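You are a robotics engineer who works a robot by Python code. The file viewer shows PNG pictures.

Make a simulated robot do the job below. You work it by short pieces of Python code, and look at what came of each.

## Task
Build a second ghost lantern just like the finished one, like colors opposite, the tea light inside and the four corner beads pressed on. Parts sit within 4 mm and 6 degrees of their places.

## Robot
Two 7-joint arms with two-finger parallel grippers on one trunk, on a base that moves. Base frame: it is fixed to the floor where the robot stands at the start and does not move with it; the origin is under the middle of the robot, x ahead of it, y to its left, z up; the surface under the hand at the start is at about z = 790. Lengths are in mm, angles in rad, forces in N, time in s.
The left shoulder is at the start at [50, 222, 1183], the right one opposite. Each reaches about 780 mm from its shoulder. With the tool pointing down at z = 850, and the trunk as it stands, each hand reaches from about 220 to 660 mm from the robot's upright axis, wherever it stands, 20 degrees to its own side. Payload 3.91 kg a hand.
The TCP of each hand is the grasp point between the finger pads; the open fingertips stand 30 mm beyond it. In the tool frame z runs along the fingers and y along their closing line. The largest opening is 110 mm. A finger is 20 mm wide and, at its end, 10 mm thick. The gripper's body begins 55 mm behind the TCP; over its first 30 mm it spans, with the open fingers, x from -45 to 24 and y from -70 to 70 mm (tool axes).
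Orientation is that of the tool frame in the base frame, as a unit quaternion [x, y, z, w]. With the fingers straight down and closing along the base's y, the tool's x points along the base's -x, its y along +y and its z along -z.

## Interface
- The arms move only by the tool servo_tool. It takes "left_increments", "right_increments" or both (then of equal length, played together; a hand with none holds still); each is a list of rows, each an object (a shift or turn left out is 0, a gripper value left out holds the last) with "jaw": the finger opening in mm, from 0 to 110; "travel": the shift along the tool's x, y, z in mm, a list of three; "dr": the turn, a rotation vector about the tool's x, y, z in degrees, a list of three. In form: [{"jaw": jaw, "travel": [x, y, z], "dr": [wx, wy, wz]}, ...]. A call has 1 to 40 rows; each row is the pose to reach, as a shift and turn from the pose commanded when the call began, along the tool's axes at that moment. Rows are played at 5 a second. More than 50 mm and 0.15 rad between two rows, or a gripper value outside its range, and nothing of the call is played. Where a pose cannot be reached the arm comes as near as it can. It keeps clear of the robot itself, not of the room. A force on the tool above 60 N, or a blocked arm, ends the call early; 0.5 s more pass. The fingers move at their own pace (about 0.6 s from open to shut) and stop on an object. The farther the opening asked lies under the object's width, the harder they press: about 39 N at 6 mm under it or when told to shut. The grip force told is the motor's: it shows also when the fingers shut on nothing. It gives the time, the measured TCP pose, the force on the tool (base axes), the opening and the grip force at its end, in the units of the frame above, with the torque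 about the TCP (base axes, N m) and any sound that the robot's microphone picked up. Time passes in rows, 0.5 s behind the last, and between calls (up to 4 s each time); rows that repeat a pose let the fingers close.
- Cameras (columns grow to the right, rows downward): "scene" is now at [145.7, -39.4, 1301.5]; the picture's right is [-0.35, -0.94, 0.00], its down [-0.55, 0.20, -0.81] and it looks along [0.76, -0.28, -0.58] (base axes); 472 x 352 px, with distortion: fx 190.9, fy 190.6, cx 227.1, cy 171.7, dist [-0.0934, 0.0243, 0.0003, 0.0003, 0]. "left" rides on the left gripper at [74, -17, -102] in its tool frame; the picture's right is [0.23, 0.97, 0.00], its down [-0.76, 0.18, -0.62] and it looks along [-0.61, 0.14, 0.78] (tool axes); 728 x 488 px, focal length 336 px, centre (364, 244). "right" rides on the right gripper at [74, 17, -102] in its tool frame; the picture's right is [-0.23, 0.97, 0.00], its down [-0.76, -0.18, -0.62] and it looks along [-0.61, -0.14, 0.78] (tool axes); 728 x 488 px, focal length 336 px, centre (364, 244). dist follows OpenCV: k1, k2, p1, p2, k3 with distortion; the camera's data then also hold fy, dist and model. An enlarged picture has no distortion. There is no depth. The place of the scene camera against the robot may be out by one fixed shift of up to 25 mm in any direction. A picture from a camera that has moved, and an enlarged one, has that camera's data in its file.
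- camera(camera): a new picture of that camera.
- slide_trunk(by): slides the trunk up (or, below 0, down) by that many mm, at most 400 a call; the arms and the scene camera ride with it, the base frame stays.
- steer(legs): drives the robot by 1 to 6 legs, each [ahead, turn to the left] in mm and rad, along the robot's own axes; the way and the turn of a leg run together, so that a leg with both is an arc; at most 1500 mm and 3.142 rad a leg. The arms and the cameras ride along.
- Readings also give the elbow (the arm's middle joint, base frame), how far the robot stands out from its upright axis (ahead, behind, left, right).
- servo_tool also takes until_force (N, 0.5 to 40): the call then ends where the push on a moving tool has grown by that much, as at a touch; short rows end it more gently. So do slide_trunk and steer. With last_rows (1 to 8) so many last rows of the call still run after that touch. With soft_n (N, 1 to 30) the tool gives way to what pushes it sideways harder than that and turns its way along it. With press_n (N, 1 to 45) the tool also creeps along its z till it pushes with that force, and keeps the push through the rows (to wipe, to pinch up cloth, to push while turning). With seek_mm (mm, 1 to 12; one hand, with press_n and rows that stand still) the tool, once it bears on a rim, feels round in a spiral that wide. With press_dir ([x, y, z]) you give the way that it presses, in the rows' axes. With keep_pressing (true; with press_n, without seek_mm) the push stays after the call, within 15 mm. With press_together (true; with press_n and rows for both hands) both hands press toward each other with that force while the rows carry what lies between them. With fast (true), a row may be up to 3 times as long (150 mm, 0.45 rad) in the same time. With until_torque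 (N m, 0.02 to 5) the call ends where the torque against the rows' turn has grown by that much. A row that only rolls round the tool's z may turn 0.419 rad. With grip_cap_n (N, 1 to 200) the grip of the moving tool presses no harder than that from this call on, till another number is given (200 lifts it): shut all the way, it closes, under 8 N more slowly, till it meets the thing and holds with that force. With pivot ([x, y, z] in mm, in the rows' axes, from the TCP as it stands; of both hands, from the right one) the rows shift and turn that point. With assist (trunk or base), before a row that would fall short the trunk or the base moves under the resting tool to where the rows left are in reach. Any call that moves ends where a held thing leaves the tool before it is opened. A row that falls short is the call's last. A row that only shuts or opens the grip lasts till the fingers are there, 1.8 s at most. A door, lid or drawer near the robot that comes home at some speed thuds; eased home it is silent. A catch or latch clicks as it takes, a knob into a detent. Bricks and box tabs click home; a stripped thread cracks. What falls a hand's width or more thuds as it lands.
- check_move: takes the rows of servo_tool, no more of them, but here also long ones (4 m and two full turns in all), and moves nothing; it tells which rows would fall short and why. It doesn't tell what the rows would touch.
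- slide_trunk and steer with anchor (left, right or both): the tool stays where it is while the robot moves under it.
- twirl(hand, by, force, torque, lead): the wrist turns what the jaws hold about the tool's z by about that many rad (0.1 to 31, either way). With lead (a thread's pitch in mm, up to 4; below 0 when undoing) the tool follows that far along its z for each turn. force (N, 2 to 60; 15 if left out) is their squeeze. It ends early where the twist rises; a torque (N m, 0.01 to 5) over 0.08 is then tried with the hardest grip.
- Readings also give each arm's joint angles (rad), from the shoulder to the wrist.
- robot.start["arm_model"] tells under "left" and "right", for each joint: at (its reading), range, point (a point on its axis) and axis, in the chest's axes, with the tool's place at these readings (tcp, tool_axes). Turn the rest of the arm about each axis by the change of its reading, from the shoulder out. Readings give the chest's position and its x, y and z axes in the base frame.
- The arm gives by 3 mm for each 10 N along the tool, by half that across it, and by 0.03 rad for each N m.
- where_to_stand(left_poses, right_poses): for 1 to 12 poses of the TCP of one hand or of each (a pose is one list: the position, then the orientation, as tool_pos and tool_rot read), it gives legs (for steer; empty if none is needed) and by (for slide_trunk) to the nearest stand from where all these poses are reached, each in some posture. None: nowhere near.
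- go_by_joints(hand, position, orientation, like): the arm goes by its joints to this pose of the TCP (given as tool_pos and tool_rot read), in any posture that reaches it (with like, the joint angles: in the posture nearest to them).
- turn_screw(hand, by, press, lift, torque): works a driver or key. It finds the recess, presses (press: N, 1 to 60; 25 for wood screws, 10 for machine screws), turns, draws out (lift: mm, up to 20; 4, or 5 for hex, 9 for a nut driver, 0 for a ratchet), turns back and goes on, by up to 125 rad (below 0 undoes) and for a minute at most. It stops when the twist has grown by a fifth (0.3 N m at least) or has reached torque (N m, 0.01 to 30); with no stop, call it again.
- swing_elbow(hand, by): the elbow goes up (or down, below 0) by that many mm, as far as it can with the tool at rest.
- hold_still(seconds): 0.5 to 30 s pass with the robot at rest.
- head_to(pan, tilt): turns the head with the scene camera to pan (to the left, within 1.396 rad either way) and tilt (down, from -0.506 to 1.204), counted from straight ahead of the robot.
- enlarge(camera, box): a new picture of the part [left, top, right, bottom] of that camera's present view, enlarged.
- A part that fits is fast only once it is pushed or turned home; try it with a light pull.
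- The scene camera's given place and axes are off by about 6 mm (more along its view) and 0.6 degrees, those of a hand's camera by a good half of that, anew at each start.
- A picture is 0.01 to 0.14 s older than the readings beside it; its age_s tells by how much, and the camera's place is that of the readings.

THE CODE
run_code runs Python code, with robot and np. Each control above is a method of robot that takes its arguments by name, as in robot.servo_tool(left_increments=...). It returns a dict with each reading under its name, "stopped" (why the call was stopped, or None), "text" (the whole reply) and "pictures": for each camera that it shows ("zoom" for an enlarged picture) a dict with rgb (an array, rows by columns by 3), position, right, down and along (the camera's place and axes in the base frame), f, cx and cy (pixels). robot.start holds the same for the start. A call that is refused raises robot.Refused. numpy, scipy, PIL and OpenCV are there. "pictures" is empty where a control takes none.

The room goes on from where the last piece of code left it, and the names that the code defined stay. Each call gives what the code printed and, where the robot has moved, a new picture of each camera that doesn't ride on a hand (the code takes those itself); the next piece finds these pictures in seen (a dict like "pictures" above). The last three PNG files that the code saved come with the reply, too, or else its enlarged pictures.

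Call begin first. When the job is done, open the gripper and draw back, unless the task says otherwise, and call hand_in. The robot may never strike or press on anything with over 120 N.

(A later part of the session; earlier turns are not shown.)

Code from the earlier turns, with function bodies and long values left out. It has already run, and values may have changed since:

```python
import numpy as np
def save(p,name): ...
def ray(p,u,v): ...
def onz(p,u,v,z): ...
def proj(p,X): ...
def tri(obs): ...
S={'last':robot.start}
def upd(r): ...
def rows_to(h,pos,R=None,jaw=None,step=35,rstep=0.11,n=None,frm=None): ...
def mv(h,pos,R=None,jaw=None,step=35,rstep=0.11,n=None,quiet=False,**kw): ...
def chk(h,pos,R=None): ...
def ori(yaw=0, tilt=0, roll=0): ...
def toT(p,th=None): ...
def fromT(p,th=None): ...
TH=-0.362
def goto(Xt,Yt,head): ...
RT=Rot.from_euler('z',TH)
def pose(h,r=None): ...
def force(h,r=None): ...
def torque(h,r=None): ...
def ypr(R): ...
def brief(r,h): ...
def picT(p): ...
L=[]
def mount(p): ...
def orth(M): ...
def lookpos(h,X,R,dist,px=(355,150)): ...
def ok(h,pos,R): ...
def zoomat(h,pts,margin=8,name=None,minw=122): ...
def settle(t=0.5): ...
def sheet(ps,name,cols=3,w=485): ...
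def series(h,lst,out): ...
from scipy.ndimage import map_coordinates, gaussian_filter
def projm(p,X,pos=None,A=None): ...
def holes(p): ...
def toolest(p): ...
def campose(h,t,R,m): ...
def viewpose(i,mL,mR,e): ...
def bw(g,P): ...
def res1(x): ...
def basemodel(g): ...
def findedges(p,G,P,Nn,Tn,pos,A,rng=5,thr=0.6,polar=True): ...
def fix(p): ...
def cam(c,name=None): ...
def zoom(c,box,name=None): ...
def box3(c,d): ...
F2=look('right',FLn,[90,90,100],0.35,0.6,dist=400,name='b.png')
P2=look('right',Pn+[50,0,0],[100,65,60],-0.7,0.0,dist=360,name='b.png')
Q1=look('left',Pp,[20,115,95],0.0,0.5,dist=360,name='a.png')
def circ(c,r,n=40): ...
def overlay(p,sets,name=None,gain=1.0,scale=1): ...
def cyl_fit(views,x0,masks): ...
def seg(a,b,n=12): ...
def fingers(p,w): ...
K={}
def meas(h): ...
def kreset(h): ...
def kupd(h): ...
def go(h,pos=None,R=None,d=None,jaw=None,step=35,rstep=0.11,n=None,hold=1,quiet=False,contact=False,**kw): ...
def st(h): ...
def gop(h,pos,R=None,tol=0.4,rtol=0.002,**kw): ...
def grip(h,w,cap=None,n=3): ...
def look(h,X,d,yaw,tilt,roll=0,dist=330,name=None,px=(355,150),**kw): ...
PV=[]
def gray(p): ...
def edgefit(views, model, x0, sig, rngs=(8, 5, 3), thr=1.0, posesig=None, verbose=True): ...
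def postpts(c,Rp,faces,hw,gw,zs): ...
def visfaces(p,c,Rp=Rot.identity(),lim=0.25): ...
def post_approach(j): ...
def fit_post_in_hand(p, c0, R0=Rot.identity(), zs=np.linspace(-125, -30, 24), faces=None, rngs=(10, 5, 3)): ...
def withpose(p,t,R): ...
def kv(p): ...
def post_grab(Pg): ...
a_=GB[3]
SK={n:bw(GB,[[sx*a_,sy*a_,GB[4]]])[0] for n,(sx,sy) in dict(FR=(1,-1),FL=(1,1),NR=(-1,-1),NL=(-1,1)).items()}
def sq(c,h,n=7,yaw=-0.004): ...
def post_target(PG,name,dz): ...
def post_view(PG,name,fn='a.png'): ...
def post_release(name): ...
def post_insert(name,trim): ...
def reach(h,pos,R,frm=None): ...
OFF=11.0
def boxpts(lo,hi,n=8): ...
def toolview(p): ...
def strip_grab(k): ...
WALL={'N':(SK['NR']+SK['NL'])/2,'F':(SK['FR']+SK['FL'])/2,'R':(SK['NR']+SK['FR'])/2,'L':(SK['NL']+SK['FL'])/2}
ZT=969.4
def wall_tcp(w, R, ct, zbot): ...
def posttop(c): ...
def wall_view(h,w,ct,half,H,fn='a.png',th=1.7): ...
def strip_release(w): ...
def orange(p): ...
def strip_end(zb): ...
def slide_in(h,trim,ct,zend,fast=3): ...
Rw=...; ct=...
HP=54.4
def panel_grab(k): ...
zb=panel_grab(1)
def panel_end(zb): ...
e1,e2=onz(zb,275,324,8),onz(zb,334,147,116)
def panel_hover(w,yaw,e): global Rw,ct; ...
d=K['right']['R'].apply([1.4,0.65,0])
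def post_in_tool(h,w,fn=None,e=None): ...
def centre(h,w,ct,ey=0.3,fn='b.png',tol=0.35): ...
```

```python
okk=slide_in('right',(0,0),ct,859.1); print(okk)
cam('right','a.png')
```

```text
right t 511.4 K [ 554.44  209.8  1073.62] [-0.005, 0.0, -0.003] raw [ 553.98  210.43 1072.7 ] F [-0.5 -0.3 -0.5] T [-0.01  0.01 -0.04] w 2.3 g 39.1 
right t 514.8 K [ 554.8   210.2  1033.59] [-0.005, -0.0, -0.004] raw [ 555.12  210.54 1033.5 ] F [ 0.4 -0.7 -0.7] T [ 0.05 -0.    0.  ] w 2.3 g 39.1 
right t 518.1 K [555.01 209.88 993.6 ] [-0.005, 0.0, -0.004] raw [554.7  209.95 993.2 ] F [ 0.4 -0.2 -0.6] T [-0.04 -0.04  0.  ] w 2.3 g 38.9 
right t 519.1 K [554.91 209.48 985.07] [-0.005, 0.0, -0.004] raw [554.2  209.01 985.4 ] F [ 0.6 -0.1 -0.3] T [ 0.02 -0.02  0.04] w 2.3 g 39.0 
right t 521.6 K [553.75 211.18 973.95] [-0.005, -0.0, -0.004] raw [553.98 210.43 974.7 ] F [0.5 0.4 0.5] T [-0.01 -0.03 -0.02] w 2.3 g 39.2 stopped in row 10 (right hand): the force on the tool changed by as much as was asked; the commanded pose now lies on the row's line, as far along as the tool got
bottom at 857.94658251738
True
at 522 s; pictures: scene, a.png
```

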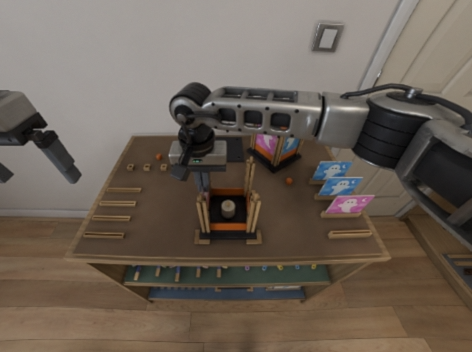

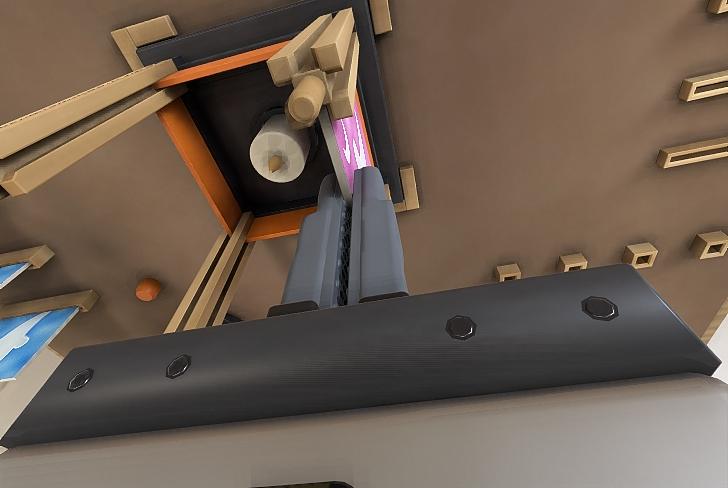

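```python
def panel_release():
    grip('right',16); go('right',d=[0,0,30],step=10,quiet=True); go('right',[K['right']['t'][0],K['right']['t'][1],1090],step=25,quiet=True)
def panel_fetch(k,w,yaw):
    go('right',[540,-80,1090],ori(-1.2,0),quiet=True)
    zb=panel_grab(k); e=panel_end(zb); panel_hover(w,yaw,e)
    centre('right',w,ct,e[3],tol=0.7)
    go('right',d=[0,0,-15],step=2,until_force=2.5)
    if S['last']['stopped']: return False
    centre('right',w,ct,e[3]); return True
panel_release()
print(panel_fetch(2,'R',-0.004))
```

```text
right t 522.6 K [553.75 211.18 973.95] [-0.005, -0.0, -0.004] raw [553.74 210.23 973.4 ] F [ 0.2 -0.   0.1] T [ 0.    0.02 -0.01] w 16.1 g 0.1 
right t 531.5 K [ 555.77 -189.74  950.9 ] [-1.575, -0.001, 0.0] raw [ 556.17 -190.37  951.2 ] F [0.1 0.3 0.2] T [-0.01  0.03  0.  ] w 24.2 g 0.1 
right t 533.7 K [ 556.07 -189.29  918.88] [-1.574, 0.001, -0.0] raw [ 557.5  -188.26  918.6 ] F [-0.7 -0.1  0. ] T [0.02 0.02 0.  ] w 24.2 g 0.1 
right t 535.1 K [ 556.07 -189.29  918.88] [-1.574, 0.001, -0.0] raw [ 556.57 -188.62  919.6 ] F [ 2.4  0.3 -0.5] T [ 0.01 -0.25  0.04] w 2.3 g 39.4 
right t 536.7 K [ 556.07 -189.29  944.88] [-1.574, 0.001, -0.0] raw [ 556.97 -189.96  944.5 ] F [-0.3 -0.2  0.8] T [-0.02  0.05  0.  ] w 2.3 g 38.6 
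right t 537.7 K [ 556.78 -189.49 1004.58] [-1.575, 0.0, -0.001] raw [ 557.72 -189.68 1004.1 ] F [ 0.1 -0.2  0.2] T [-0.01  0.03 -0.04] w 2.3 g 39.0 
fit [42.664, 43.114, 0.29, 0.398] res 0.22 good 1.0 
right t 545.8 K [ 555.85   89.31 1105.05] [-0.004, -0.001, -0.001] raw [ 555.69   90.14 1104.8 ] F [ 0.1 -0.2 -0.2] T [-0.03  0.02 -0.02] w 2.3 g 39.3 
err [ 1.28 -0.84] vs model [ 1.14 -0.4 ]
err [-0.25 -0.05] vs model [ 0.68 -0.54]
right t 548.5 K [ 554.89   88.3  1090.04] [-0.004, -0.001, -0.002] raw [ 554.82   87.35 1089.7 ] F [ 0.2 -0.2 -0.7] T [0.01 0.01 0.03] w 2.3 g 38.8 
err [0.62 0.75] vs model [1.46 0.07]
err [-1.09  0.79] vs model [0.22 0.51]
err [0.9  0.86] vs model [1.04 1.35]
err [-0.74 -0.45] vs model [0.51 1.02]
True
at 551 s; pictures: scene, a.png, b.png
```

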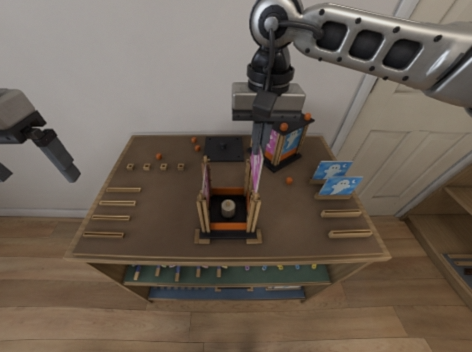

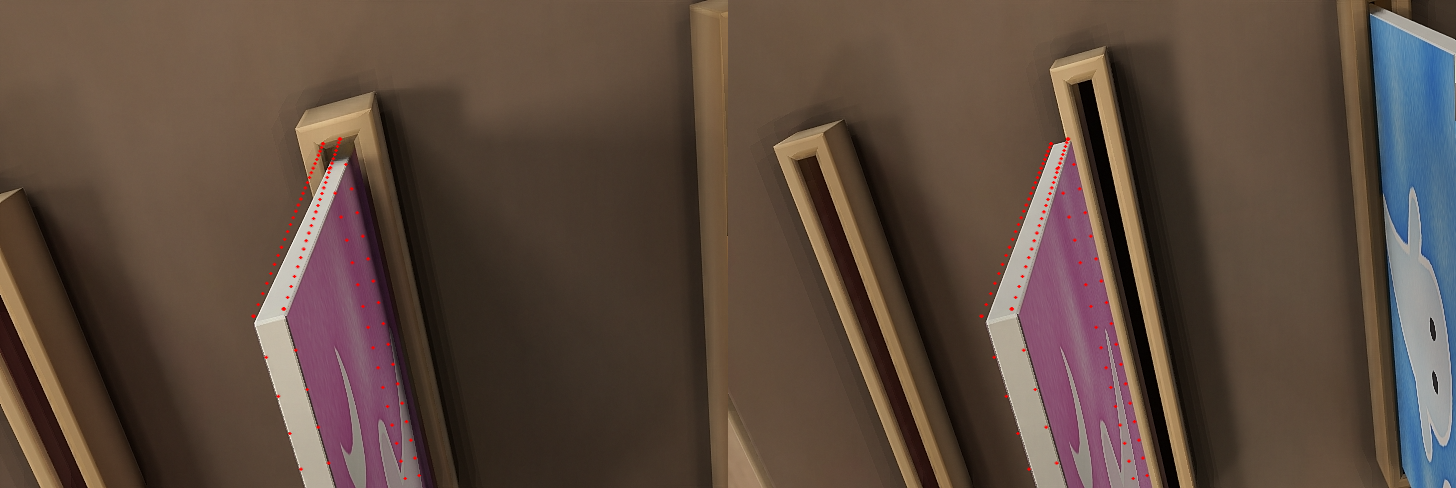

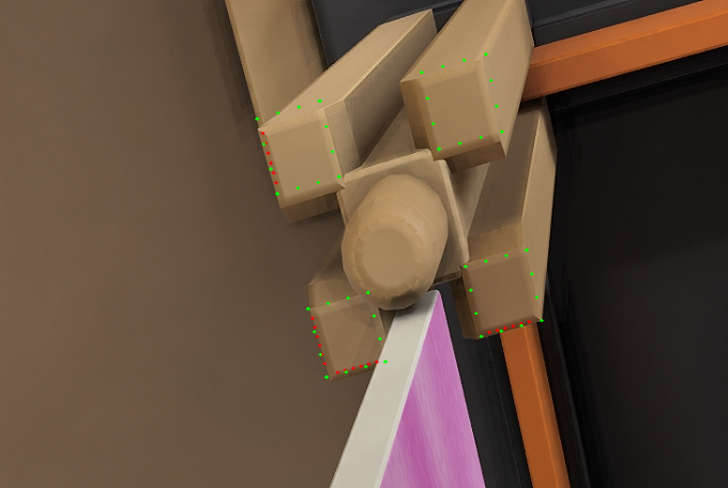

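```python
def centre(h,w,ct,ey=0.3,fn='b.png',tol=0.5):
    for i in range(5):
        x,c0=post_in_tool(h,w,fn); err=np.array([x[0]-(ct[0]+a_),x[1]-ey,0]); print('err',err[:2],'vs model',x-c0[:2])
        if (abs(err[0])<tol and abs(err[1])<1.5*tol) or i==4: break
        if np.abs(err).max()>3.5: raise RuntimeError('big')
        d=K[h]['R'].apply(err)*0.55; go(h,d=[d[0],d[1],0],n=1,hold=2,quiet=True)
centre('right','R',ct,0.4)
okk=slide_in('right',(0,0),ct,858.6); print(okk)
if okk:
    panel_release()
    print(panel_fetch(3,'F',-1.575))
```

```text
err [-0.75 -0.45] vs model [0.5  1.02]
err [ 0.32 -0.41] vs model [1.04 0.86]
right t 554.4 K [ 555.14   90.25 1073.79] [-0.003, -0.001, -0.003] raw [ 556.03   90.37 1072.8 ] F [ 0.1 -0.3  0.1] T [-0.01 -0.03 -0.03] w 2.3 g 38.8 
right t 557.6 K [ 554.48   89.82 1033.54] [-0.003, 0.0, -0.003] raw [ 553.93   90.   1032.3 ] F [ 0.  -0.9 -0.6] T [ 0.02 -0.02  0.01] w 2.3 g 39.0 
right t 560.8 K [554.74  89.81 993.12] [-0.003, -0.001, -0.003] raw [555.53  88.58 993.4 ] F [-1.  -0.6  0.1] T [ 0.02  0.04 -0.01] w 2.3 g 39.1 
right t 561.8 K [555.08  89.77 985.15] [-0.003, -0.0, -0.003] raw [555.27  89.55 986.5 ] F [-0.2  0.2 -0.5] T [-0.01  0.03 -0.01] w 2.3 g 38.9 
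right t 564.4 K [555.13  89.56 974.56] [-0.003, 0.0, -0.003] raw [555.05  88.72 974.6 ] F [-0.3 -0.2  0.7] T [-0.01 -0.07  0.  ] w 2.3 g 39.3 stopped in row 10 (right hand): the force on the tool changed by as much as was asked; the commanded pose now lies on the row's line, as far along as the tool got
bottom at 858.5655158474187
True
right t 565.3 K [555.13  89.56 974.56] [-0.003, 0.0, -0.003] raw [555.    88.59 974.6 ] F [-0.3  0.6  0. ] T [0.03 0.   0.02] w 16.4 g 0.1 
right t 573.9 K [ 623.52 -189.31  951.03] [-1.576, -0.0, -0.0] raw [ 623.39 -189.72  951.6 ] F [-0.9  0.2  0.4] T [-0.01 -0.    0.01] w 24.5 g 0.1 
right t 576.6 K [ 624.25 -189.37  918.9 ] [-1.572, 0.0, 0.0] raw [ 625.39 -189.93  919.1 ] F [ 0.2  0.2 -0.4] T [ 0.01 -0.01  0.  ] w 24.5 g 0.1 
right t 577.6 K [ 624.25 -189.37  918.9 ] [-1.572, 0.0, 0.0] raw [ 625.64 -189.73  919.3 ] F [1.9 0.7 0.5] T [-0.03 -0.21  0.06] w 2.3 g 39.0 
right t 579.2 K [ 624.25 -189.37  944.9 ] [-1.572, 0.0, 0.0] raw [ 623.   -190.09  943.7 ] F [-0.6  0.8 -0.2] T [ 0.02 -0.03 -0.02] w 2.3 g 39.1 
right t 580.1 K [ 623.41 -189.71 1005.26] [-1.575, 0.0, 0.001] raw [ 622.31 -190.24 1005.7 ] F [ 0.1 -0.6 -0.4] T [ 0.05 -0.01  0.01] w 2.3 g 39.1 
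fit [42.834, 43.105, 0.252, 0.428] res 0.33 good 1.0 
right t 588.0 K [ 627.74  160.35 1105.13] [-1.575, 0.001, -0.0] raw [ 629.27  160.13 1106.  ] F [ 0.8 -0.5 -0.1] T [ 0.02  0.01 -0.02] w 2.3 g 38.8 
err [ 0.85 -2.17] vs model [ 0.74 -1.33]
err [-0.12 -1.17] vs model [ 0.5  -1.25]
err [-0.31 -1.11] vs model [ 0.46 -1.48]
err [-0.21 -0.13] vs model [ 0.33 -1.14]
right t 592.4 K [ 626.    161.38 1089.87] [-1.576, 0.003, -0.001] raw [ 625.68  161.44 1089.3 ] F [ 0.1 -0.6  0. ] T [0.02 0.02 0.02] w 2.3 g 39.4 
err [-0.29  0.69] vs model [ 0.36 -0.31]
True
at 592 s; pictures: scene, a.png, b.png
```

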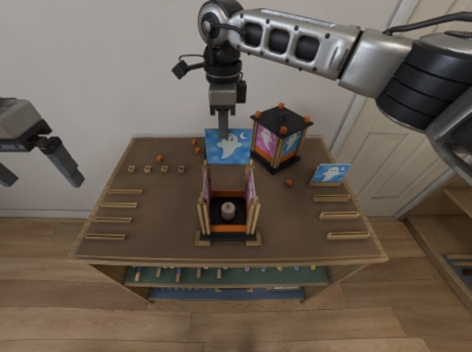

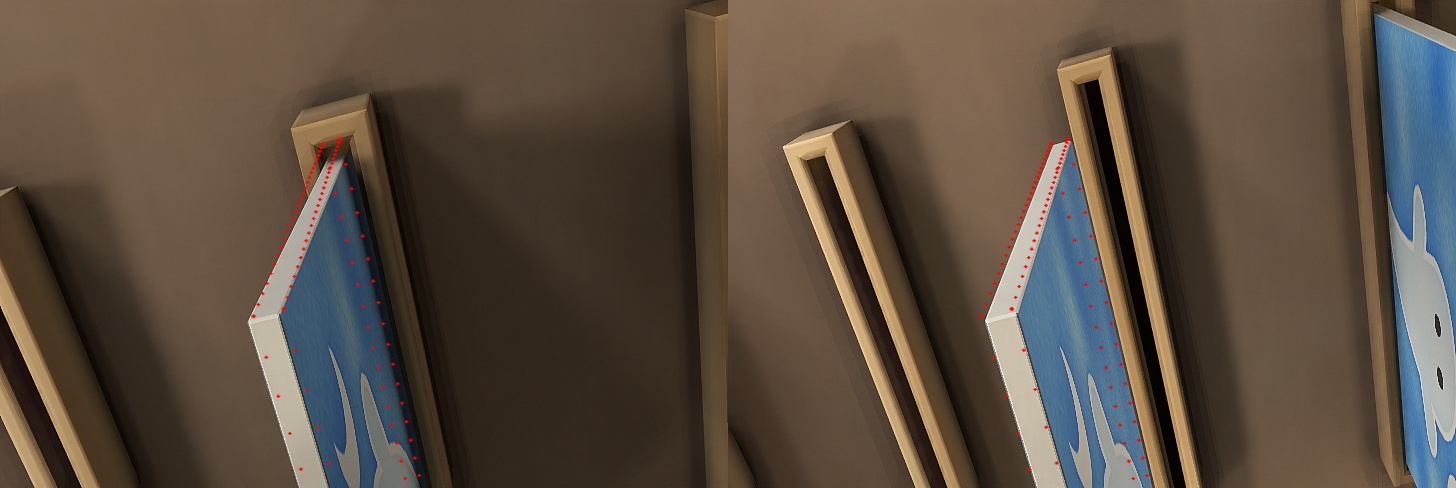

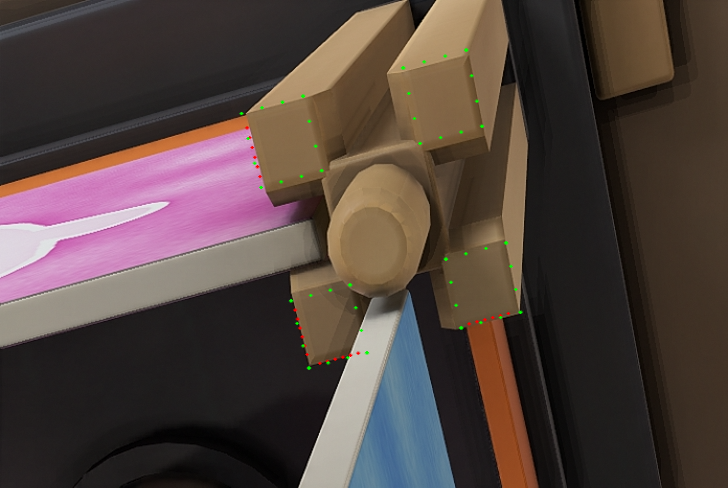

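```python
okk=slide_in('right',(0,0.3),ct,858.6); print(okk)
if okk:
    panel_release()
    print(panel_fetch(4,'N',-1.575))
```

```text
right t 595.4 K [ 626.55  161.11 1074.02] [-1.576, 0.004, -0.001] raw [ 627.16  160.62 1073.7 ] F [-0.6 -0.2  0.1] T [-0.03 -0.02  0.01] w 2.3 g 39.1 
right t 598.6 K [ 626.82  160.95 1033.78] [-1.576, 0.004, -0.001] raw [ 626.71  160.98 1033.4 ] F [-0.2  0.  -0.4] T [-0.   -0.02  0.01] w 2.3 g 38.8 
right t 601.8 K [626.68 161.1  993.73] [-1.576, 0.004, -0.001] raw [626.46 161.63 992.7 ] F [-0.2  0.9 -0.4] T [0.02 0.01 0.  ] w 2.3 g 39.1 
right t 603.1 K [626.77 161.   985.03] [-1.576, 0.004, -0.001] raw [627.26 160.65 986.9 ] F [ 0.2  0.7 -1.5] T [0.   0.   0.01] w 2.3 g 38.8 
right t 605.7 K [626.18 161.03 975.06] [-1.576, 0.003, -0.002] raw [626.25 161.34 975.3 ] F [-1.2 -0.   0.3] T [ 0.04 -0.01  0.01] w 2.3 g 39.0 stopped in row 10 (right hand): the force on the tool changed by as much as was asked; the commanded pose now lies on the row's line, as far along as the tool got
bottom at 859.0942585379837
True
right t 606.4 K [626.18 161.03 975.06] [-1.576, 0.003, -0.002] raw [626.25 161.34 975.3 ] F [-0.   0.6 -0.1] T [ 0.04  0.01 -0.01] w 16.4 g 0.1 
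right t 614.4 K [ 691.85 -189.54  950.8 ] [-1.575, 0.001, 0.001] raw [ 691.91 -189.66  949.9 ] F [ 0.1  1.2 -0.2] T [ 0.02 -0.    0.01] w 24.4 g 0.1 
right t 615.7 K [ 692.22 -189.51  919.09] [-1.574, 0.001, 0.001] raw [ 692.32 -189.61  919.  ] F [-0.8  0.8  0.5] T [ 0.    0.02 -0.01] w 24.4 g 0.0 
right t 616.7 K [ 692.22 -189.51  919.09] [-1.574, 0.001, 0.001] raw [ 694.36 -188.51  919.7 ] F [ 3.4  0.3 -0.1] T [-0.   -0.25 -0.01] w 2.7 g 39.0 
right t 618.3 K [ 692.22 -189.51  945.09] [-1.574, 0.001, 0.001] raw [ 692.13 -188.82  943.2 ] F [ 0.  -0.1  0.1] T [ 0.   -0.01  0.03] w 2.7 g 38.8 
right t 619.4 K [ 692.19 -188.72 1005.48] [-1.574, 0.001, -0.001] raw [ 692.37 -187.77 1006.1 ] F [-1.1  0.2 -0.1] T [0.03 0.   0.02] w 2.6 g 39.1 
fit [42.212, 42.54, 0.281, 0.499] res 0.43 good 1.0 
right t 627.1 K [ 507.05  161.9  1104.93] [-1.575, 0.0, -0.0] raw [ 506.98  163.44 1103.8 ] F [-0.4  0.5 -0.1] T [-0.02 -0.02  0.02] w 2.6 g 39.1 
err [-0.09 -0.09] vs model [0.42 0.38]
right t 629.1 K [ 507.06  161.47 1089.97] [-1.574, 0.001, -0.001] raw [ 506.93  160.74 1089.9 ] F [-0.6 -0.4 -0.6] T [-0.01 -0.07 -0.04] w 2.6 g 39.3 
err [ 2.04 -0.43] vs model [ 2.05 -0.02]
err [ 0.62 -0.46] vs model [ 1.61 -0.35]
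err [ 0.6  -0.42] vs model [ 1.75 -0.57]
err [-0.44  0.24] vs model [ 1.06 -0.26]
True
at 631 s; pictures: scene, a.png, b.png
```

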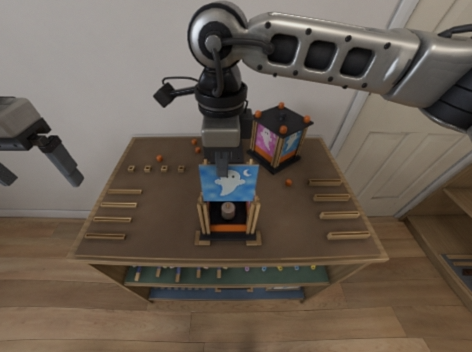

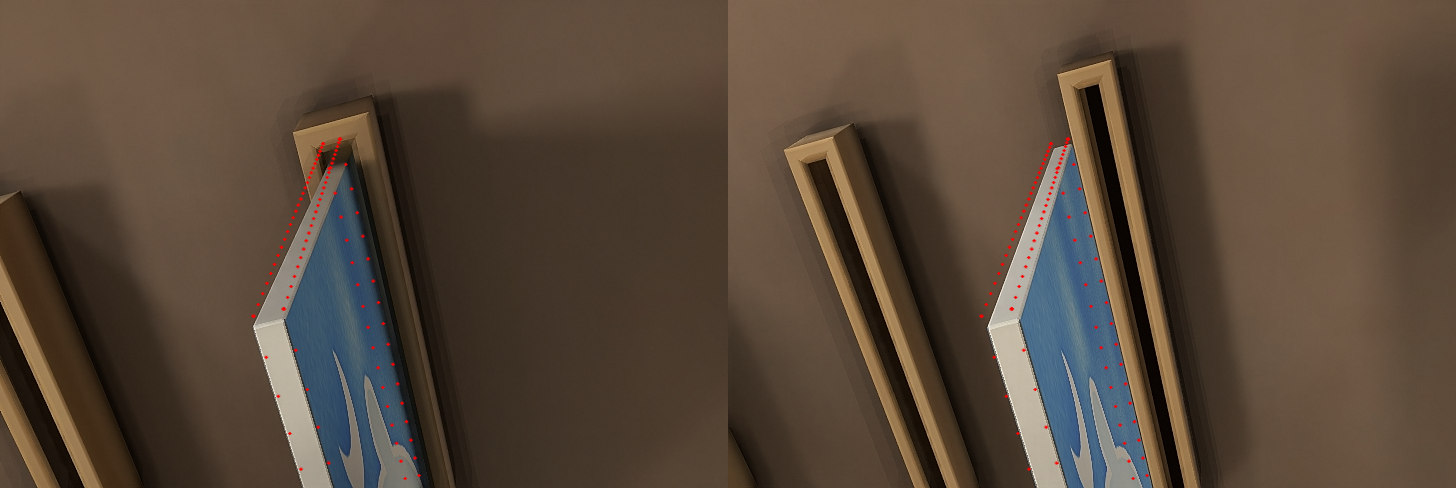

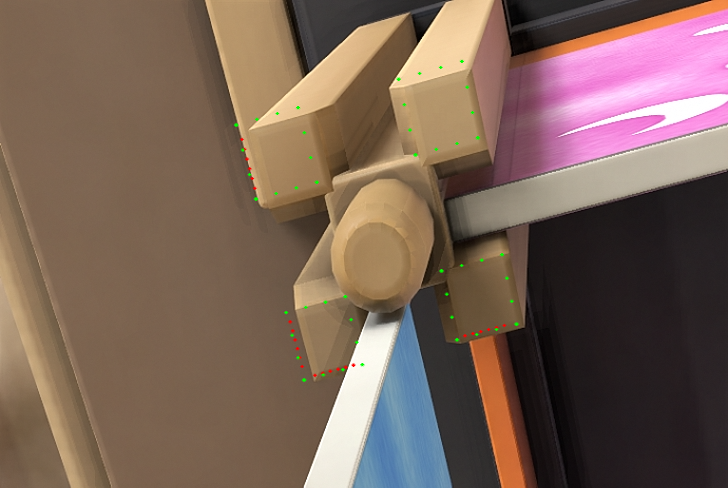

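```python
okk=slide_in('right',(-0.4,0.8),ct,858.6); print(okk)
if okk:
    panel_release()
    go('right',[480,100,1130],ori(-0.6,0.2),jaw=110,quiet=True)
    W1=kv(look('right',[567,149,920],[72,72,68],0.0,0.25,dist=360,name='a.png',px=(373,140)))
    W2=kv(look('right',[567,149,975],[68,68,12],-0.0,-0.3,dist=300,name='b.png',px=(373,140)))
```

```text
right t 634.3 K [ 507.17  162.67 1074.03] [-1.574, 0.001, -0.001] raw [ 507.52  162.57 1074.7 ] F [ 0.6 -0.3  0.1] T [ 0.01 -0.01 -0.02] w 2.6 g 38.8 
right t 637.5 K [ 507.16  162.55 1034.1 ] [-1.574, 0.001, -0.002] raw [ 507.51  162.03 1034.  ] F [-0.4  0.6 -0.9] T [0.02 0.02 0.  ] w 2.6 g 38.5 
right t 641.4 K [507.72 162.64 994.39] [-1.574, 0.001, -0.002] raw [508.02 161.8  993.8 ] F [-0.1 -0.5  0.5] T [0.01 0.05 0.01] w 2.6 g 38.8 
right t 642.6 K [507.07 162.74 984.33] [-1.574, 0.002, -0.002] raw [505.77 162.66 983.  ] F [ 0.1 -0.7 -0.5] T [ 0.   -0.01  0.02] w 2.6 g 38.8 
right t 644.8 K [507.44 162.99 976.47] [-1.574, 0.001, -0.002] raw [507.82 162.05 976.8 ] F [-0.4 -0.  -1.1] T [-0.01  0.01  0.05] w 2.6 g 38.6 stopped in row 8 (right hand): the force on the tool changed by as much as was asked; the commanded pose now lies on the row's line, as far along as the tool got
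bottom at 860.4808317047654
True
right t 645.7 K [507.44 162.99 976.47] [-1.574, 0.001, -0.002] raw [506.98 162.58 976.1 ] F [0.3 0.2 0.6] T [-0.02 -0.02 -0.02] w 16.2 g 0.2 
right t 652.6 K [ 456.59  152.76 1133.41] [0.003, 0.247, -0.001] raw [ 456.15  153.92 1133.4 ] F [-1.   0.3 -0.6] T [-0.01 -0.01 -0.01] w 109.8 g 0.1 
right t 654.2 K [ 586.38  148.65 1154.41] [0.0, -0.298, -0.0] raw [ 586.2   148.21 1154.4 ] F [ 0.4 -0.   0.2] T [ 0.02  0.02 -0.01] w 109.8 g 0.0
at 654 s; pictures: scene, a.png, b.png
```

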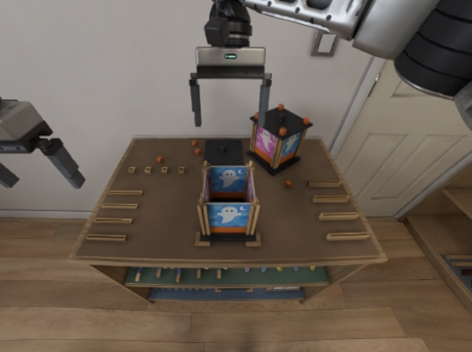

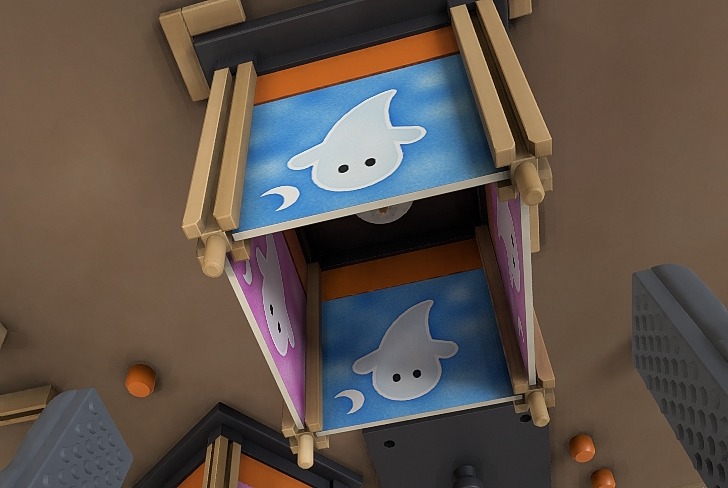

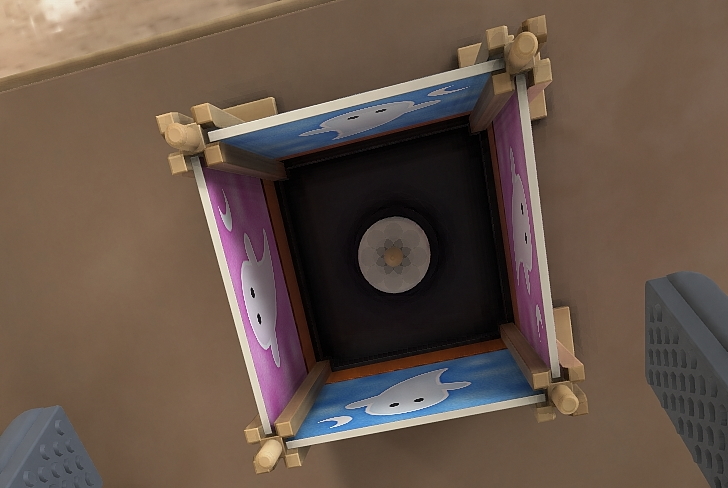

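```python
for n,a,b in [('NR',(212,269),(177,133)),('NL',(534,196),(526,44)),('FR',(305,463),(263,464)),('FL',(541,421),(568,403)),('pN1',(234,237),(209,137)),('pN2',(509,174),(505,63)),('pF1',(315,434),(287,445)),('pF2',(525,396),(546,399))]:
    print(n,*tri([(W1,*a),(W2,*b)]))
print('lid knob',*tri([(L[2],274,200),(F2,586,215)]))
print('hole FR',onz(L[2],234,215.5,810.5),'NR',onz(L[2],229.5,139.5,810.5),'NL',onz(L[2],328,160,810.5),'FL',onz(L[2],316,229.5,810.5))
print('beads',onz(L[2],357.5,201,813),onz(L[2],363,233.5,813),onz(Q1,390.5,186,813),onz(P2,707,199,813))
def bpose(pos,R): return RT.apply(pos).tolist()+(RT*R).as_quat().tolist()
for tilt in (0,0.2,0.4,0.6):
    for h in ('left','right'):
        r=robot.where_to_stand(**{h+'_poses':[bpose([885,165,845],ori(0,tilt)),bpose([567,149,1010],ori(0,tilt))]}); print(tilt,h,r['text'].replace('\n',' | '))
```

```text
NR [506.82  90.59 986.71] [array([ 1.4, -0.4]), array([-1.6,  0.1])]
NL [507.47 211.03 986.22] [array([ 0.2, -0. ]), array([-0.2,  0.1])]
FR [629.48  88.37 984.27] [array([-0.7,  0.2]), array([ 0.9, -0.2])]
FL [627.92 209.89 986.49] [array([ 0.3, -0. ]), array([-0.4,  0.1])]
pN1 [507.83  96.92 966.74] [array([ 0.1, -0. ]), array([-0.1,  0. ])]
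pN2 [508.63 205.75 966.48] [array([ 1. , -0.2]), array([-1.1,  0.3])]
pF1 [628.21  94.91 966.5 ] [array([ 0.8, -0.2]), array([-1. ,  0.2])]
pF2 [630.23 205.07 965.87] [array([-1. ,  0.1]), array([ 1.3, -0.2])]
lid knob [882.74 165.02 836.44] [array([ 0.6, -1.1]), array([-1. ,  2.2])]
hole FR [947.88 104.02 810.5 ] NR [825.93 103.09 810.5 ] NL [825.66 224.14 810.5 ] FL [946.57 224.45 810.5 ]
beads [877.87 273.85 813.  ] [935.41 294.88 813.  ] [823.61 422.02 813.  ] [696.91 -65.67 813.  ]
0 left legs: [[0.0, -1.571]] | by: -200.0
0 right legs: [[0.0, 1.571]] | by: -200.0
0.2 left legs: [[0.0, -1.047]] | by: -200.0
0.2 right legs: [[0.0, 1.047]] | by: -200.0
0.4 left legs: [[0.0, -1.047]] | by: -200.0
0.4 right legs: [[0.0, 1.047]] | by: -200.0
0.6 left legs: [[0.0, -1.047]] | by: -300.0
0.6 right legs: [[0.0, 1.047]] | by: -300.0
at 654 s; pictures: scene
```

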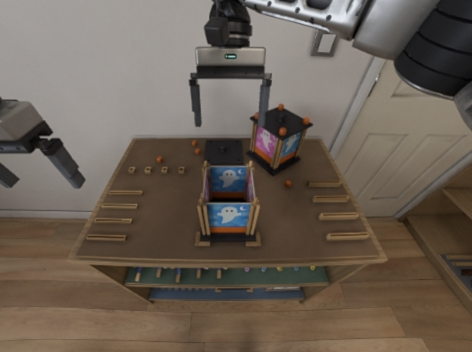

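```python
go('right',[420,-90,1150],ori(0,0),quiet=True); go('left',[430,400,1150],ori(0.3,0),quiet=True)
def rp():
    x,y,h=S['last']['robot x, y, heading']; return toT([x,y,0])[:2],h-TH
r=upd(robot.steer(legs=[[0,-1.571]])); print(r['stopped'],rp())
r=upd(robot.steer(legs=[[-130,0],[0,0.35]])); print(r['stopped'],rp())
upd(robot.head_to(pan=1.15,tilt=0.75)); settle(); kreset('left'); kreset('right'); st('left'); st('right'); print(S['last']['text'])
```

```text
None (array([109.27, 164.67]), -1.6030000000000002)
None (array([114.38, 292.35]), -1.2530000000000001)
left t 667.5 K [ 438.52   59.49 1151.3 ] [-0.954, -0.001, 0.003] raw [ 437.4    59.99 1151.6 ] F [-0.7 -0.6  0.9] T [-0.03  0.01  0.03] w 110.0 g 0.0 
right t 667.5 K [ -30.54  -83.4  1149.43] [-1.26, -0.003, 0.004] raw [ -29.8   -83.68 1149.6 ] F [ 0.7 -0.3 -0.3] T [-0.02  0.02  0.  ] w 109.8 g 0.1 
time: 667.5
left_tool_pos: [430.3, -98.8, 1151.6]
left_tool_rot: [0.612, 0.791, 0.002, 0.0]
left_contact_force: [-0.9, -0.3, 0.9]
left_mean force: [0.45, -0.31, -0.11]
left_ft_torque: [-0.02, 0.02, 0.03]
left_width: 110.0
left_grip_force: 0.0
left_joint angles: [1.653, 1.131, -1.269, 2.251, -1.299, 1.84, -1.676]
left_elbow: [684.9, 17.4, 1260.2]
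right_tool_pos: [-57.5, -67.7, 1149.6]
right_tool_rot: [0.725, 0.689, 0.003, 0.0]
right_contact_force: [0.6, -0.5, -0.3]
right_mean force: [-0.39, -0.03, 0.18]
right_ft_torque: [-0.01, 0.02, 0.0]
right_width: 109.8
right_grip_force: 0.1
right_joint angles: [1.876, 1.223, -1.515, 2.283, -1.258, 1.758, -2.042]
right_elbow: [-294.0, 88.6, 1282.7]
trunk travel left (down, up): [-485.0, -3.0]
robot x, y, heading: [210.4, 232.9, -1.615]
stands out: [368.0, 293.0, 547.0, 556.0]
chest position: [208.6, 231.1, 1241.5]
chest axes: [[-0.0455, -0.999, 0.0], [0.999, -0.0455, 0.0], [0.0, 0.0, 1.0]]
head pan, tilt: [1.148, 0.749]
at 667 s; pictures: scene
```

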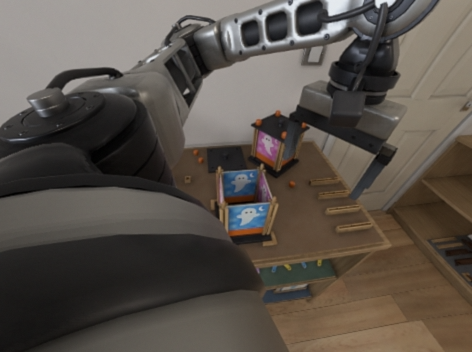

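```python
r=upd(robot.slide_trunk(by=-75)); print(r['stopped'],r['chest position']); settle(); kreset('left'); kreset('right')
def armclear(h='left'):
    r=S['last']; el=RT.inv().apply(r[h+'_elbow']); t,R=pose(h); wr=t-R.apply([0,0,190])
    ch=RT.inv().apply(r['chest position']); ax=RT.inv().apply(np.array(r['chest axes'])); sh=ch+50*ax[0]+(222 if h=='left' else -222)*ax[1]
    P=np.r_[seg(sh,el,30),seg(el,wr,30)]; lo=np.array([487,69,800]);hi=np.array([647,229,1000])
    d=np.linalg.norm(np.maximum(0,np.maximum(lo-P,P-hi)),axis=1).min()
    print('shoulder',sh.round(),'elbow',el.round(),'wrist',wr.round(),'axis to lantern',round(d))
go('left',[560,200,1100],ori(-0.3,0),quiet=True); armclear()
Ld=np.array([886.5,164,815.])
LV=[kv(look('left',Ld,[82,82,10],0.0,0.25,dist=330,name='a.png',px=(355,140)))]; armclear()
LV.append(kv(look('left',Ld,[82,82,10],-0.8,0.15,dist=350,name='b.png',px=(355,140)))); armclear()
for pos,yaw,tilt in [([883,164,845],0,0.1),([883,164,845],0,0.2),([880,164,845],0,0.3),([930,295,836],0,0.2),([930,295,836],0,0.35),([930,295,836],0,0.5)]:
    print(pos,tilt,reach('left',pos,ori(yaw,tilt))[:150])
```

```text
None [208.9, 231.3, 1168.8]
shoulder [ 340.  312. 1169.] elbow [ 598.  461. 1169.] wrist [ 560.  202. 1289.] axis to lantern 223
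left t 674.3 K [ 792.6   159.04 1005.56] [-0.0, 0.248, 0.003] raw [ 791.6   159.26 1005.5 ] F [ 0.6 -0.1 -0.1] T [-0.01  0.01 -0.01] w 110.0 g 0.0 
shoulder [ 339.  311. 1172.] elbow [ 617.  418. 1180.] wrist [ 745.  159. 1190.] axis to lantern 195
Traceback (most recent call last):
  File "code70", line 12, in <module>
    LV.append(kv(look('left',Ld,[82,82,10],-0.8,0.15,dist=350,name='b.png',px=(355,140)))); armclear()
                 ~~~~^^^^^^^^^^^^^^^^^^^^^^^^^^^^^^^^^^^^^^^^^^^^^^^^^^^^^^^^^^^^^^^^^^^
  File "code36", line 8, in look
    go(h,pos,R,hold=2,**kw)
    ~~^^^^^^^^^^^^^^^^^^^^^
  File "code32", line 19, in go
    if 'every row' not in c['text']: raise RuntimeError(c['text'])
                                     ^^^^^^^^^^^^^^^^^^^^^^^^^^^^^
RuntimeError: left hand would fall short: row 8, 9, 10 (row 8: joint 7 at its end (1 is at the shoulder); short by 5.0 mm and 0.052 rad; another posture of the arm reaches the last pose; with assist the robot looks for a place from which the rows are in reach)
at 674 s; pictures: scene, a.png
```

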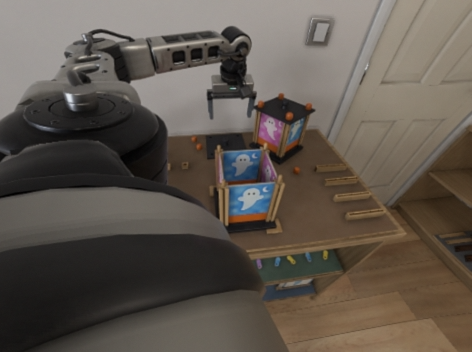

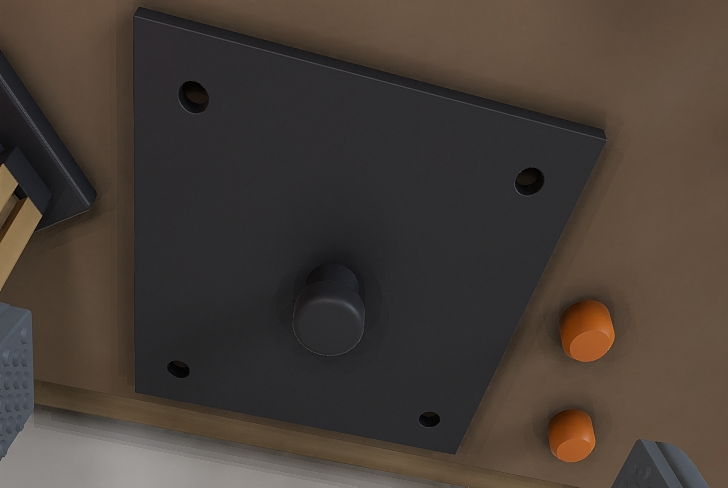

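```python
LV.append(kv(look('left',Ld+[0,40,0],[82,110,10],-0.45,0.2,dist=370,name='a.png',px=(355,140)))); armclear()
LV.append(kv(look('left',Ld+[0,40,0],[82,110,10],0.8,0.1,dist=400,name='b.png',px=(355,140)))); armclear()
for pos,yaw,tilt in [([883,164,845],0,0.1),([883,164,845],0,0.2),([880,164,845],0,0.3),([930,295,836],0,0.2),([930,295,836],0,0.35),([930,295,836],0,0.5)]:
    print(pos,tilt,reach('left',pos,ori(yaw,tilt))[:150])
```

```text
left t 675.8 K [ 789.53  247.12 1042.53] [-0.452, 0.203, -0.006] raw [ 789.08  247.81 1042.9 ] F [-0.8  0.  -0.6] T [-0.02  0.02 -0.01] w 110.0 g 0.1 
shoulder [ 340.  312. 1166.] elbow [ 577.  491. 1191.] wrist [ 755.  266. 1229.] axis to lantern 230
left t 678.6 K [ 821.55  130.99 1076.25] [0.8, 0.102, 0.001] raw [ 820.88  130.79 1077.3 ] F [ 0.3  0.4 -0.1] T [0.   0.   0.02] w 110.0 g 0.1 
shoulder [ 338.  312. 1171.] elbow [ 641.  330. 1168.] wrist [ 808.  117. 1266.] axis to lantern 193
[883, 164, 845] 0.1 every row is in reach
[883, 164, 845] 0.2 every row is in reach
[880, 164, 845] 0.3 every row is in reach
[930, 295, 836] 0.2 every row is in reach
[930, 295, 836] 0.35 every row is in reach
[930, 295, 836] 0.5 every row is in reach
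at 679 s; pictures: scene, a.png, b.png
```

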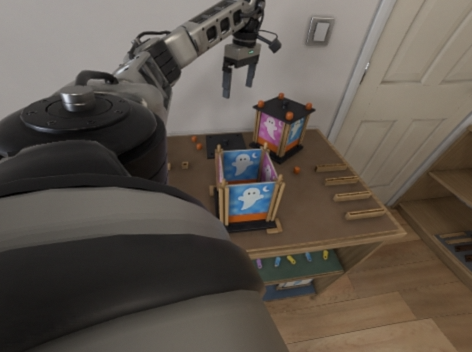

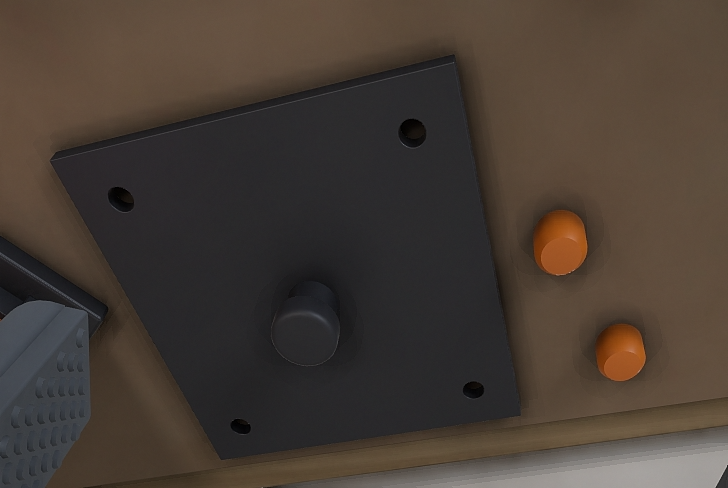

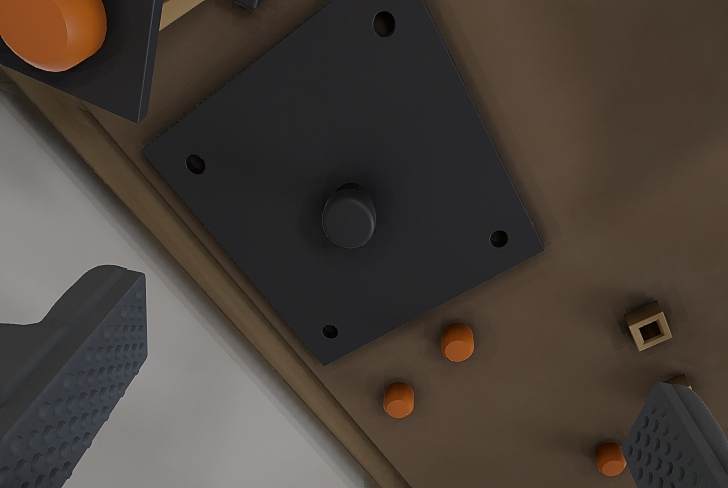

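```python
H={'NR':[(193.5,96.5),(121,199),(384,24)],'NL':[(529,181),(412.5,133),(498.5,239)],'FR':[(178.5,369),(240.5,426.5),(195.5,164)],'FL':[(429.5,419),(473.5,390),(329.5,331.5)],
   'knobtop':[(328,326),(305,338),(348,224)],'b1':[(586.5,330.5),(560,242.5),(457,342.5)],'b2':[(572,435.5),(621.5,352),(398.5,400)],'b1top':[(588.5,346),(560,256),(455,348)],'cNL':[(606,139),(455,63),(544,250)],'cNLbot':[(603,129),(453,55)]}
HP3={}
for n,v in H.items():
    X,e=tri([(p,*uv) for p,uv in zip(LV,v)]); HP3[n]=X; print(n,X,e)
c=np.mean([HP3[n] for n in ('NR','NL','FR','FL')],0); d=(HP3['FR']+HP3['FL']-HP3['NR']-HP3['NL'])/2; e=(HP3['NL']+HP3['FL']-HP3['NR']-HP3['FR'])/2
print(c,d,e,np.arctan2(d[1],d[0]),np.arctan2(-e[0],e[1]))
p=LV[0]; print('hole dia',np.linalg.norm(onz(p,178,94,c[2])-onz(p,209,100,c[2])),'knob dia',np.linalg.norm(onz(p,292,318,829)-onz(p,365,326,829)),'neck',np.linalg.norm(onz(p,305,283,815)-onz(p,358,290,815)),'bead dia',np.linalg.norm(onz(p,560,328,813)-onz(p,614,334,813)))
print('b3',tri([(LV[2],610,459),(Q1,390.5,186),(PV[3],231.5,144)]))
```

```text
NR [823.94 103.99 810.16] [array([-1.2,  0.5]), array([ 0.8, -0.1]), array([ 0.6, -0.1])]
NL [823.61 224.44 810.25] [array([-1.1,  0.5]), array([ 0.7, -0. ]), array([ 0.6, -0.2])]
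FR [944.2  104.48 810.76] [array([-1. ,  0.1]), array([ 0.4, -0.2]), array([0.4, 0.3])]
FL [944.12 224.95 810.4 ] [array([-1.3,  0.3]), array([ 0.6, -0.3]), array([0.5, 0.2])]
knobtop [884.25 164.68 836.36] [array([-0.6,  0.7]), array([0.7, 0.1]), array([ 0.5, -0.6])]
b1 [876.9  273.05 811.62] [array([-1.2,  0.2]), array([0.7, 0.1]), array([ 0.6, -0.1])]
b2 [935.18 294.53 811.26] [array([-1.2, -0.2]), array([ 0.4, -0.1]), array([0.4, 0.4])]
b1top [878.08 272.46 819.63] [array([-3.1, -1.3]), array([ 0.7, -0.1]), array([0.9, 1.5])]
cNL [804.06 244.33 809.39] [array([-1.1,  1. ]), array([ 0.4, -0.8]), array([ 0.3, -0. ])]
cNLbot [802.83 243.61 804.88] [array([-0.4,  0.9]), array([-0.1, -0.9])]
[883.97 164.47 810.39] [120.38   0.5    0.38] [ -0.2  120.46  -0.13] 0.0041441814306235015 0.0016706218514098673
hole dia 10.412594544265113 knob dia 29.304132539738923 neck 21.544022413731753 bead dia 23.18432933857477
b3 (array([826.38, 421.93, 811.55]), [array([ 0.4, -1. ]), array([-0.5,  1.3]), array([1.4, 0.1])])
at 679 s; pictures: none, as the robot has not moved
```

```python
Rl=ori(0.003,0.15); Pg=np.array([884.0,164.5,830.]); tg=Pg-Rl.apply([0,0,16])
go('left',[850,185,1050],Rl,jaw=54,quiet=True)
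gop('left',tg+[-5,6,90],Rl); armclear()
gop('left',tg+[0,0,30],Rl,step=15); armclear()
gop('left',tg,Rl,step=10); armclear()
LH=np.array([HP3[n] for n in ('NR','NL','FR','FL')])
p=kv(cam('left')); overlay(p,[circ(h_,5.2,16) for h_ in LH]+[circ([884,164.5,834],14.6)],'a.png',gain=1.8,scale=1.6)
```

```text
left t 683.3 K [876.47 170.61 935.92] [0.004, 0.15, -0.001] raw [875.34 170.23 935.8 ] F [ 0.6  0.3 -0.5] T [-0.02 -0.01 -0.01] w 53.5 g 0.0 
shoulder [ 338.  312. 1171.] elbow [ 633.  362. 1155.] wrist [ 847.  171. 1124.] axis to lantern 169
left t 686.0 K [881.48 164.27 875.93] [0.003, 0.149, 0.001] raw [880.7  163.71 875.3 ] F [-0.4 -0.3  0.4] T [0.03 0.01 0.01] w 53.5 g 0.0 
shoulder [ 338.  312. 1171.] elbow [ 633.  339. 1137.] wrist [ 853.  163. 1063.] axis to lantern 136
left t 688.3 K [881.59 164.45 845.71] [0.003, 0.149, 0.001] raw [881.11 164.61 844.9 ] F [ 0.2  0.3 -0.4] T [0.01 0.01 0.03] w 53.5 g 0.0 
shoulder [ 338.  312. 1171.] elbow [ 632.  328. 1122.] wrist [ 853.  164. 1033.] axis to lantern 118
at 688 s; pictures: scene, a.png
```

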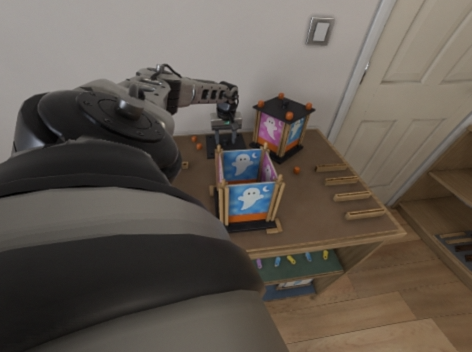

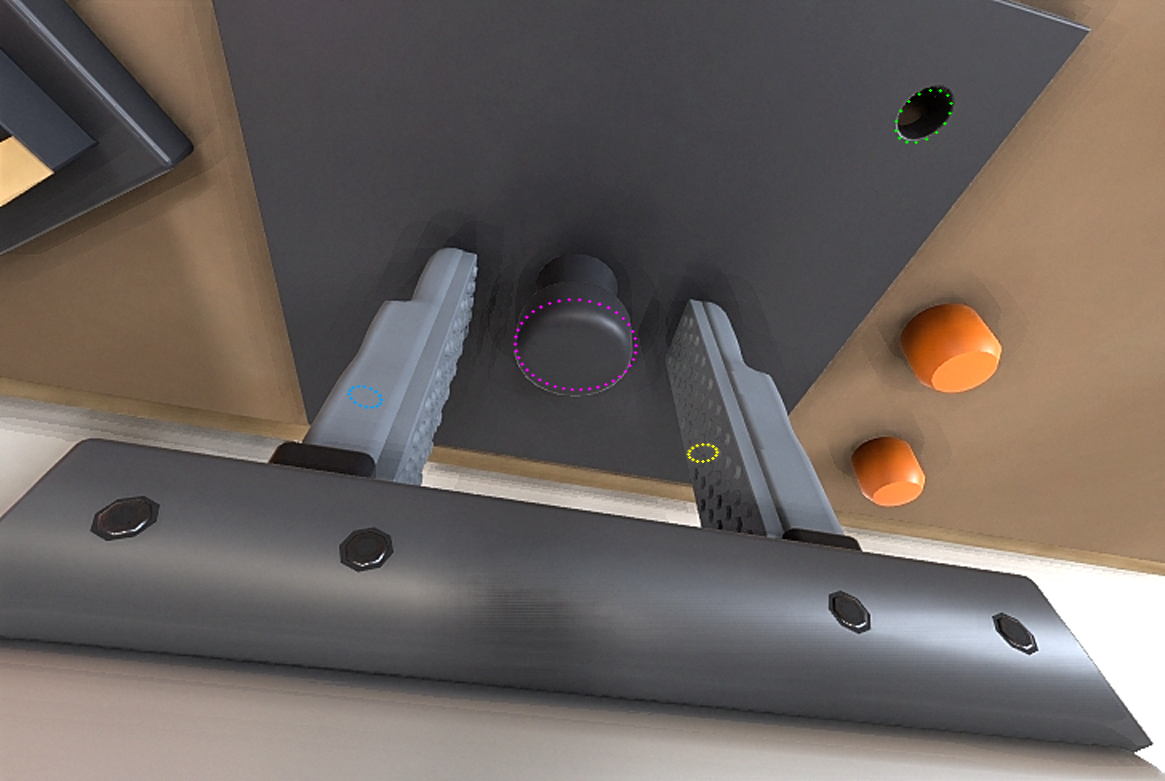

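```python
tL,RL=K['left']['t'].copy(),K['left']['R']
p0=withpose(cam('left'),tL,RL)
grip('left',0,cap=200)
go('left',d=[0,2,10],step=3,contact=True); go('left',d=[0,4,30],step=10); go('left',d=[-5,25,40],step=15)
p1=withpose(cam('left'),tL,RL)
lidc=np.array([883.97,164.47,810.4])
sets=[circ(h_,5.2,16) for h_ in LH]+[sq(lidc,80,n=20,yaw=0.003)]
overlay(p1,sets,'a.png',gain=1.8,scale=1.6)
```

```text
left t 689.3 K [881.59 164.45 845.71] [0.003, 0.149, 0.001] raw [880.68 164.34 844.7 ] F [-1.4 -0.3 -0.2] T [ 0.    0.   -0.01] w 26.7 g 39.3 
left t 690.4 K [881.59 166.45 855.71] [0.003, 0.149, 0.001] raw [882.16 167.47 855.  ] F [-0.2  0.6 -0.4] T [ 0.02 -0.02 -0.01] w 26.7 g 39.5 
left t 691.6 K [881.64 171.41 885.81] [0.003, 0.15, 0.001] raw [880.54 173.16 885.4 ] F [-0.2 -0.5 -0.9] T [-0.02 -0.02  0.02] w 26.7 g 38.9 
left t 692.7 K [876.52 196.52 926.42] [0.003, 0.151, 0.001] raw [875.35 196.75 927.  ] F [ 0.4  1.1 -1.4] T [-0.03 -0.01  0.01] w 26.7 g 38.9
at 693 s; pictures: scene, a.png
```

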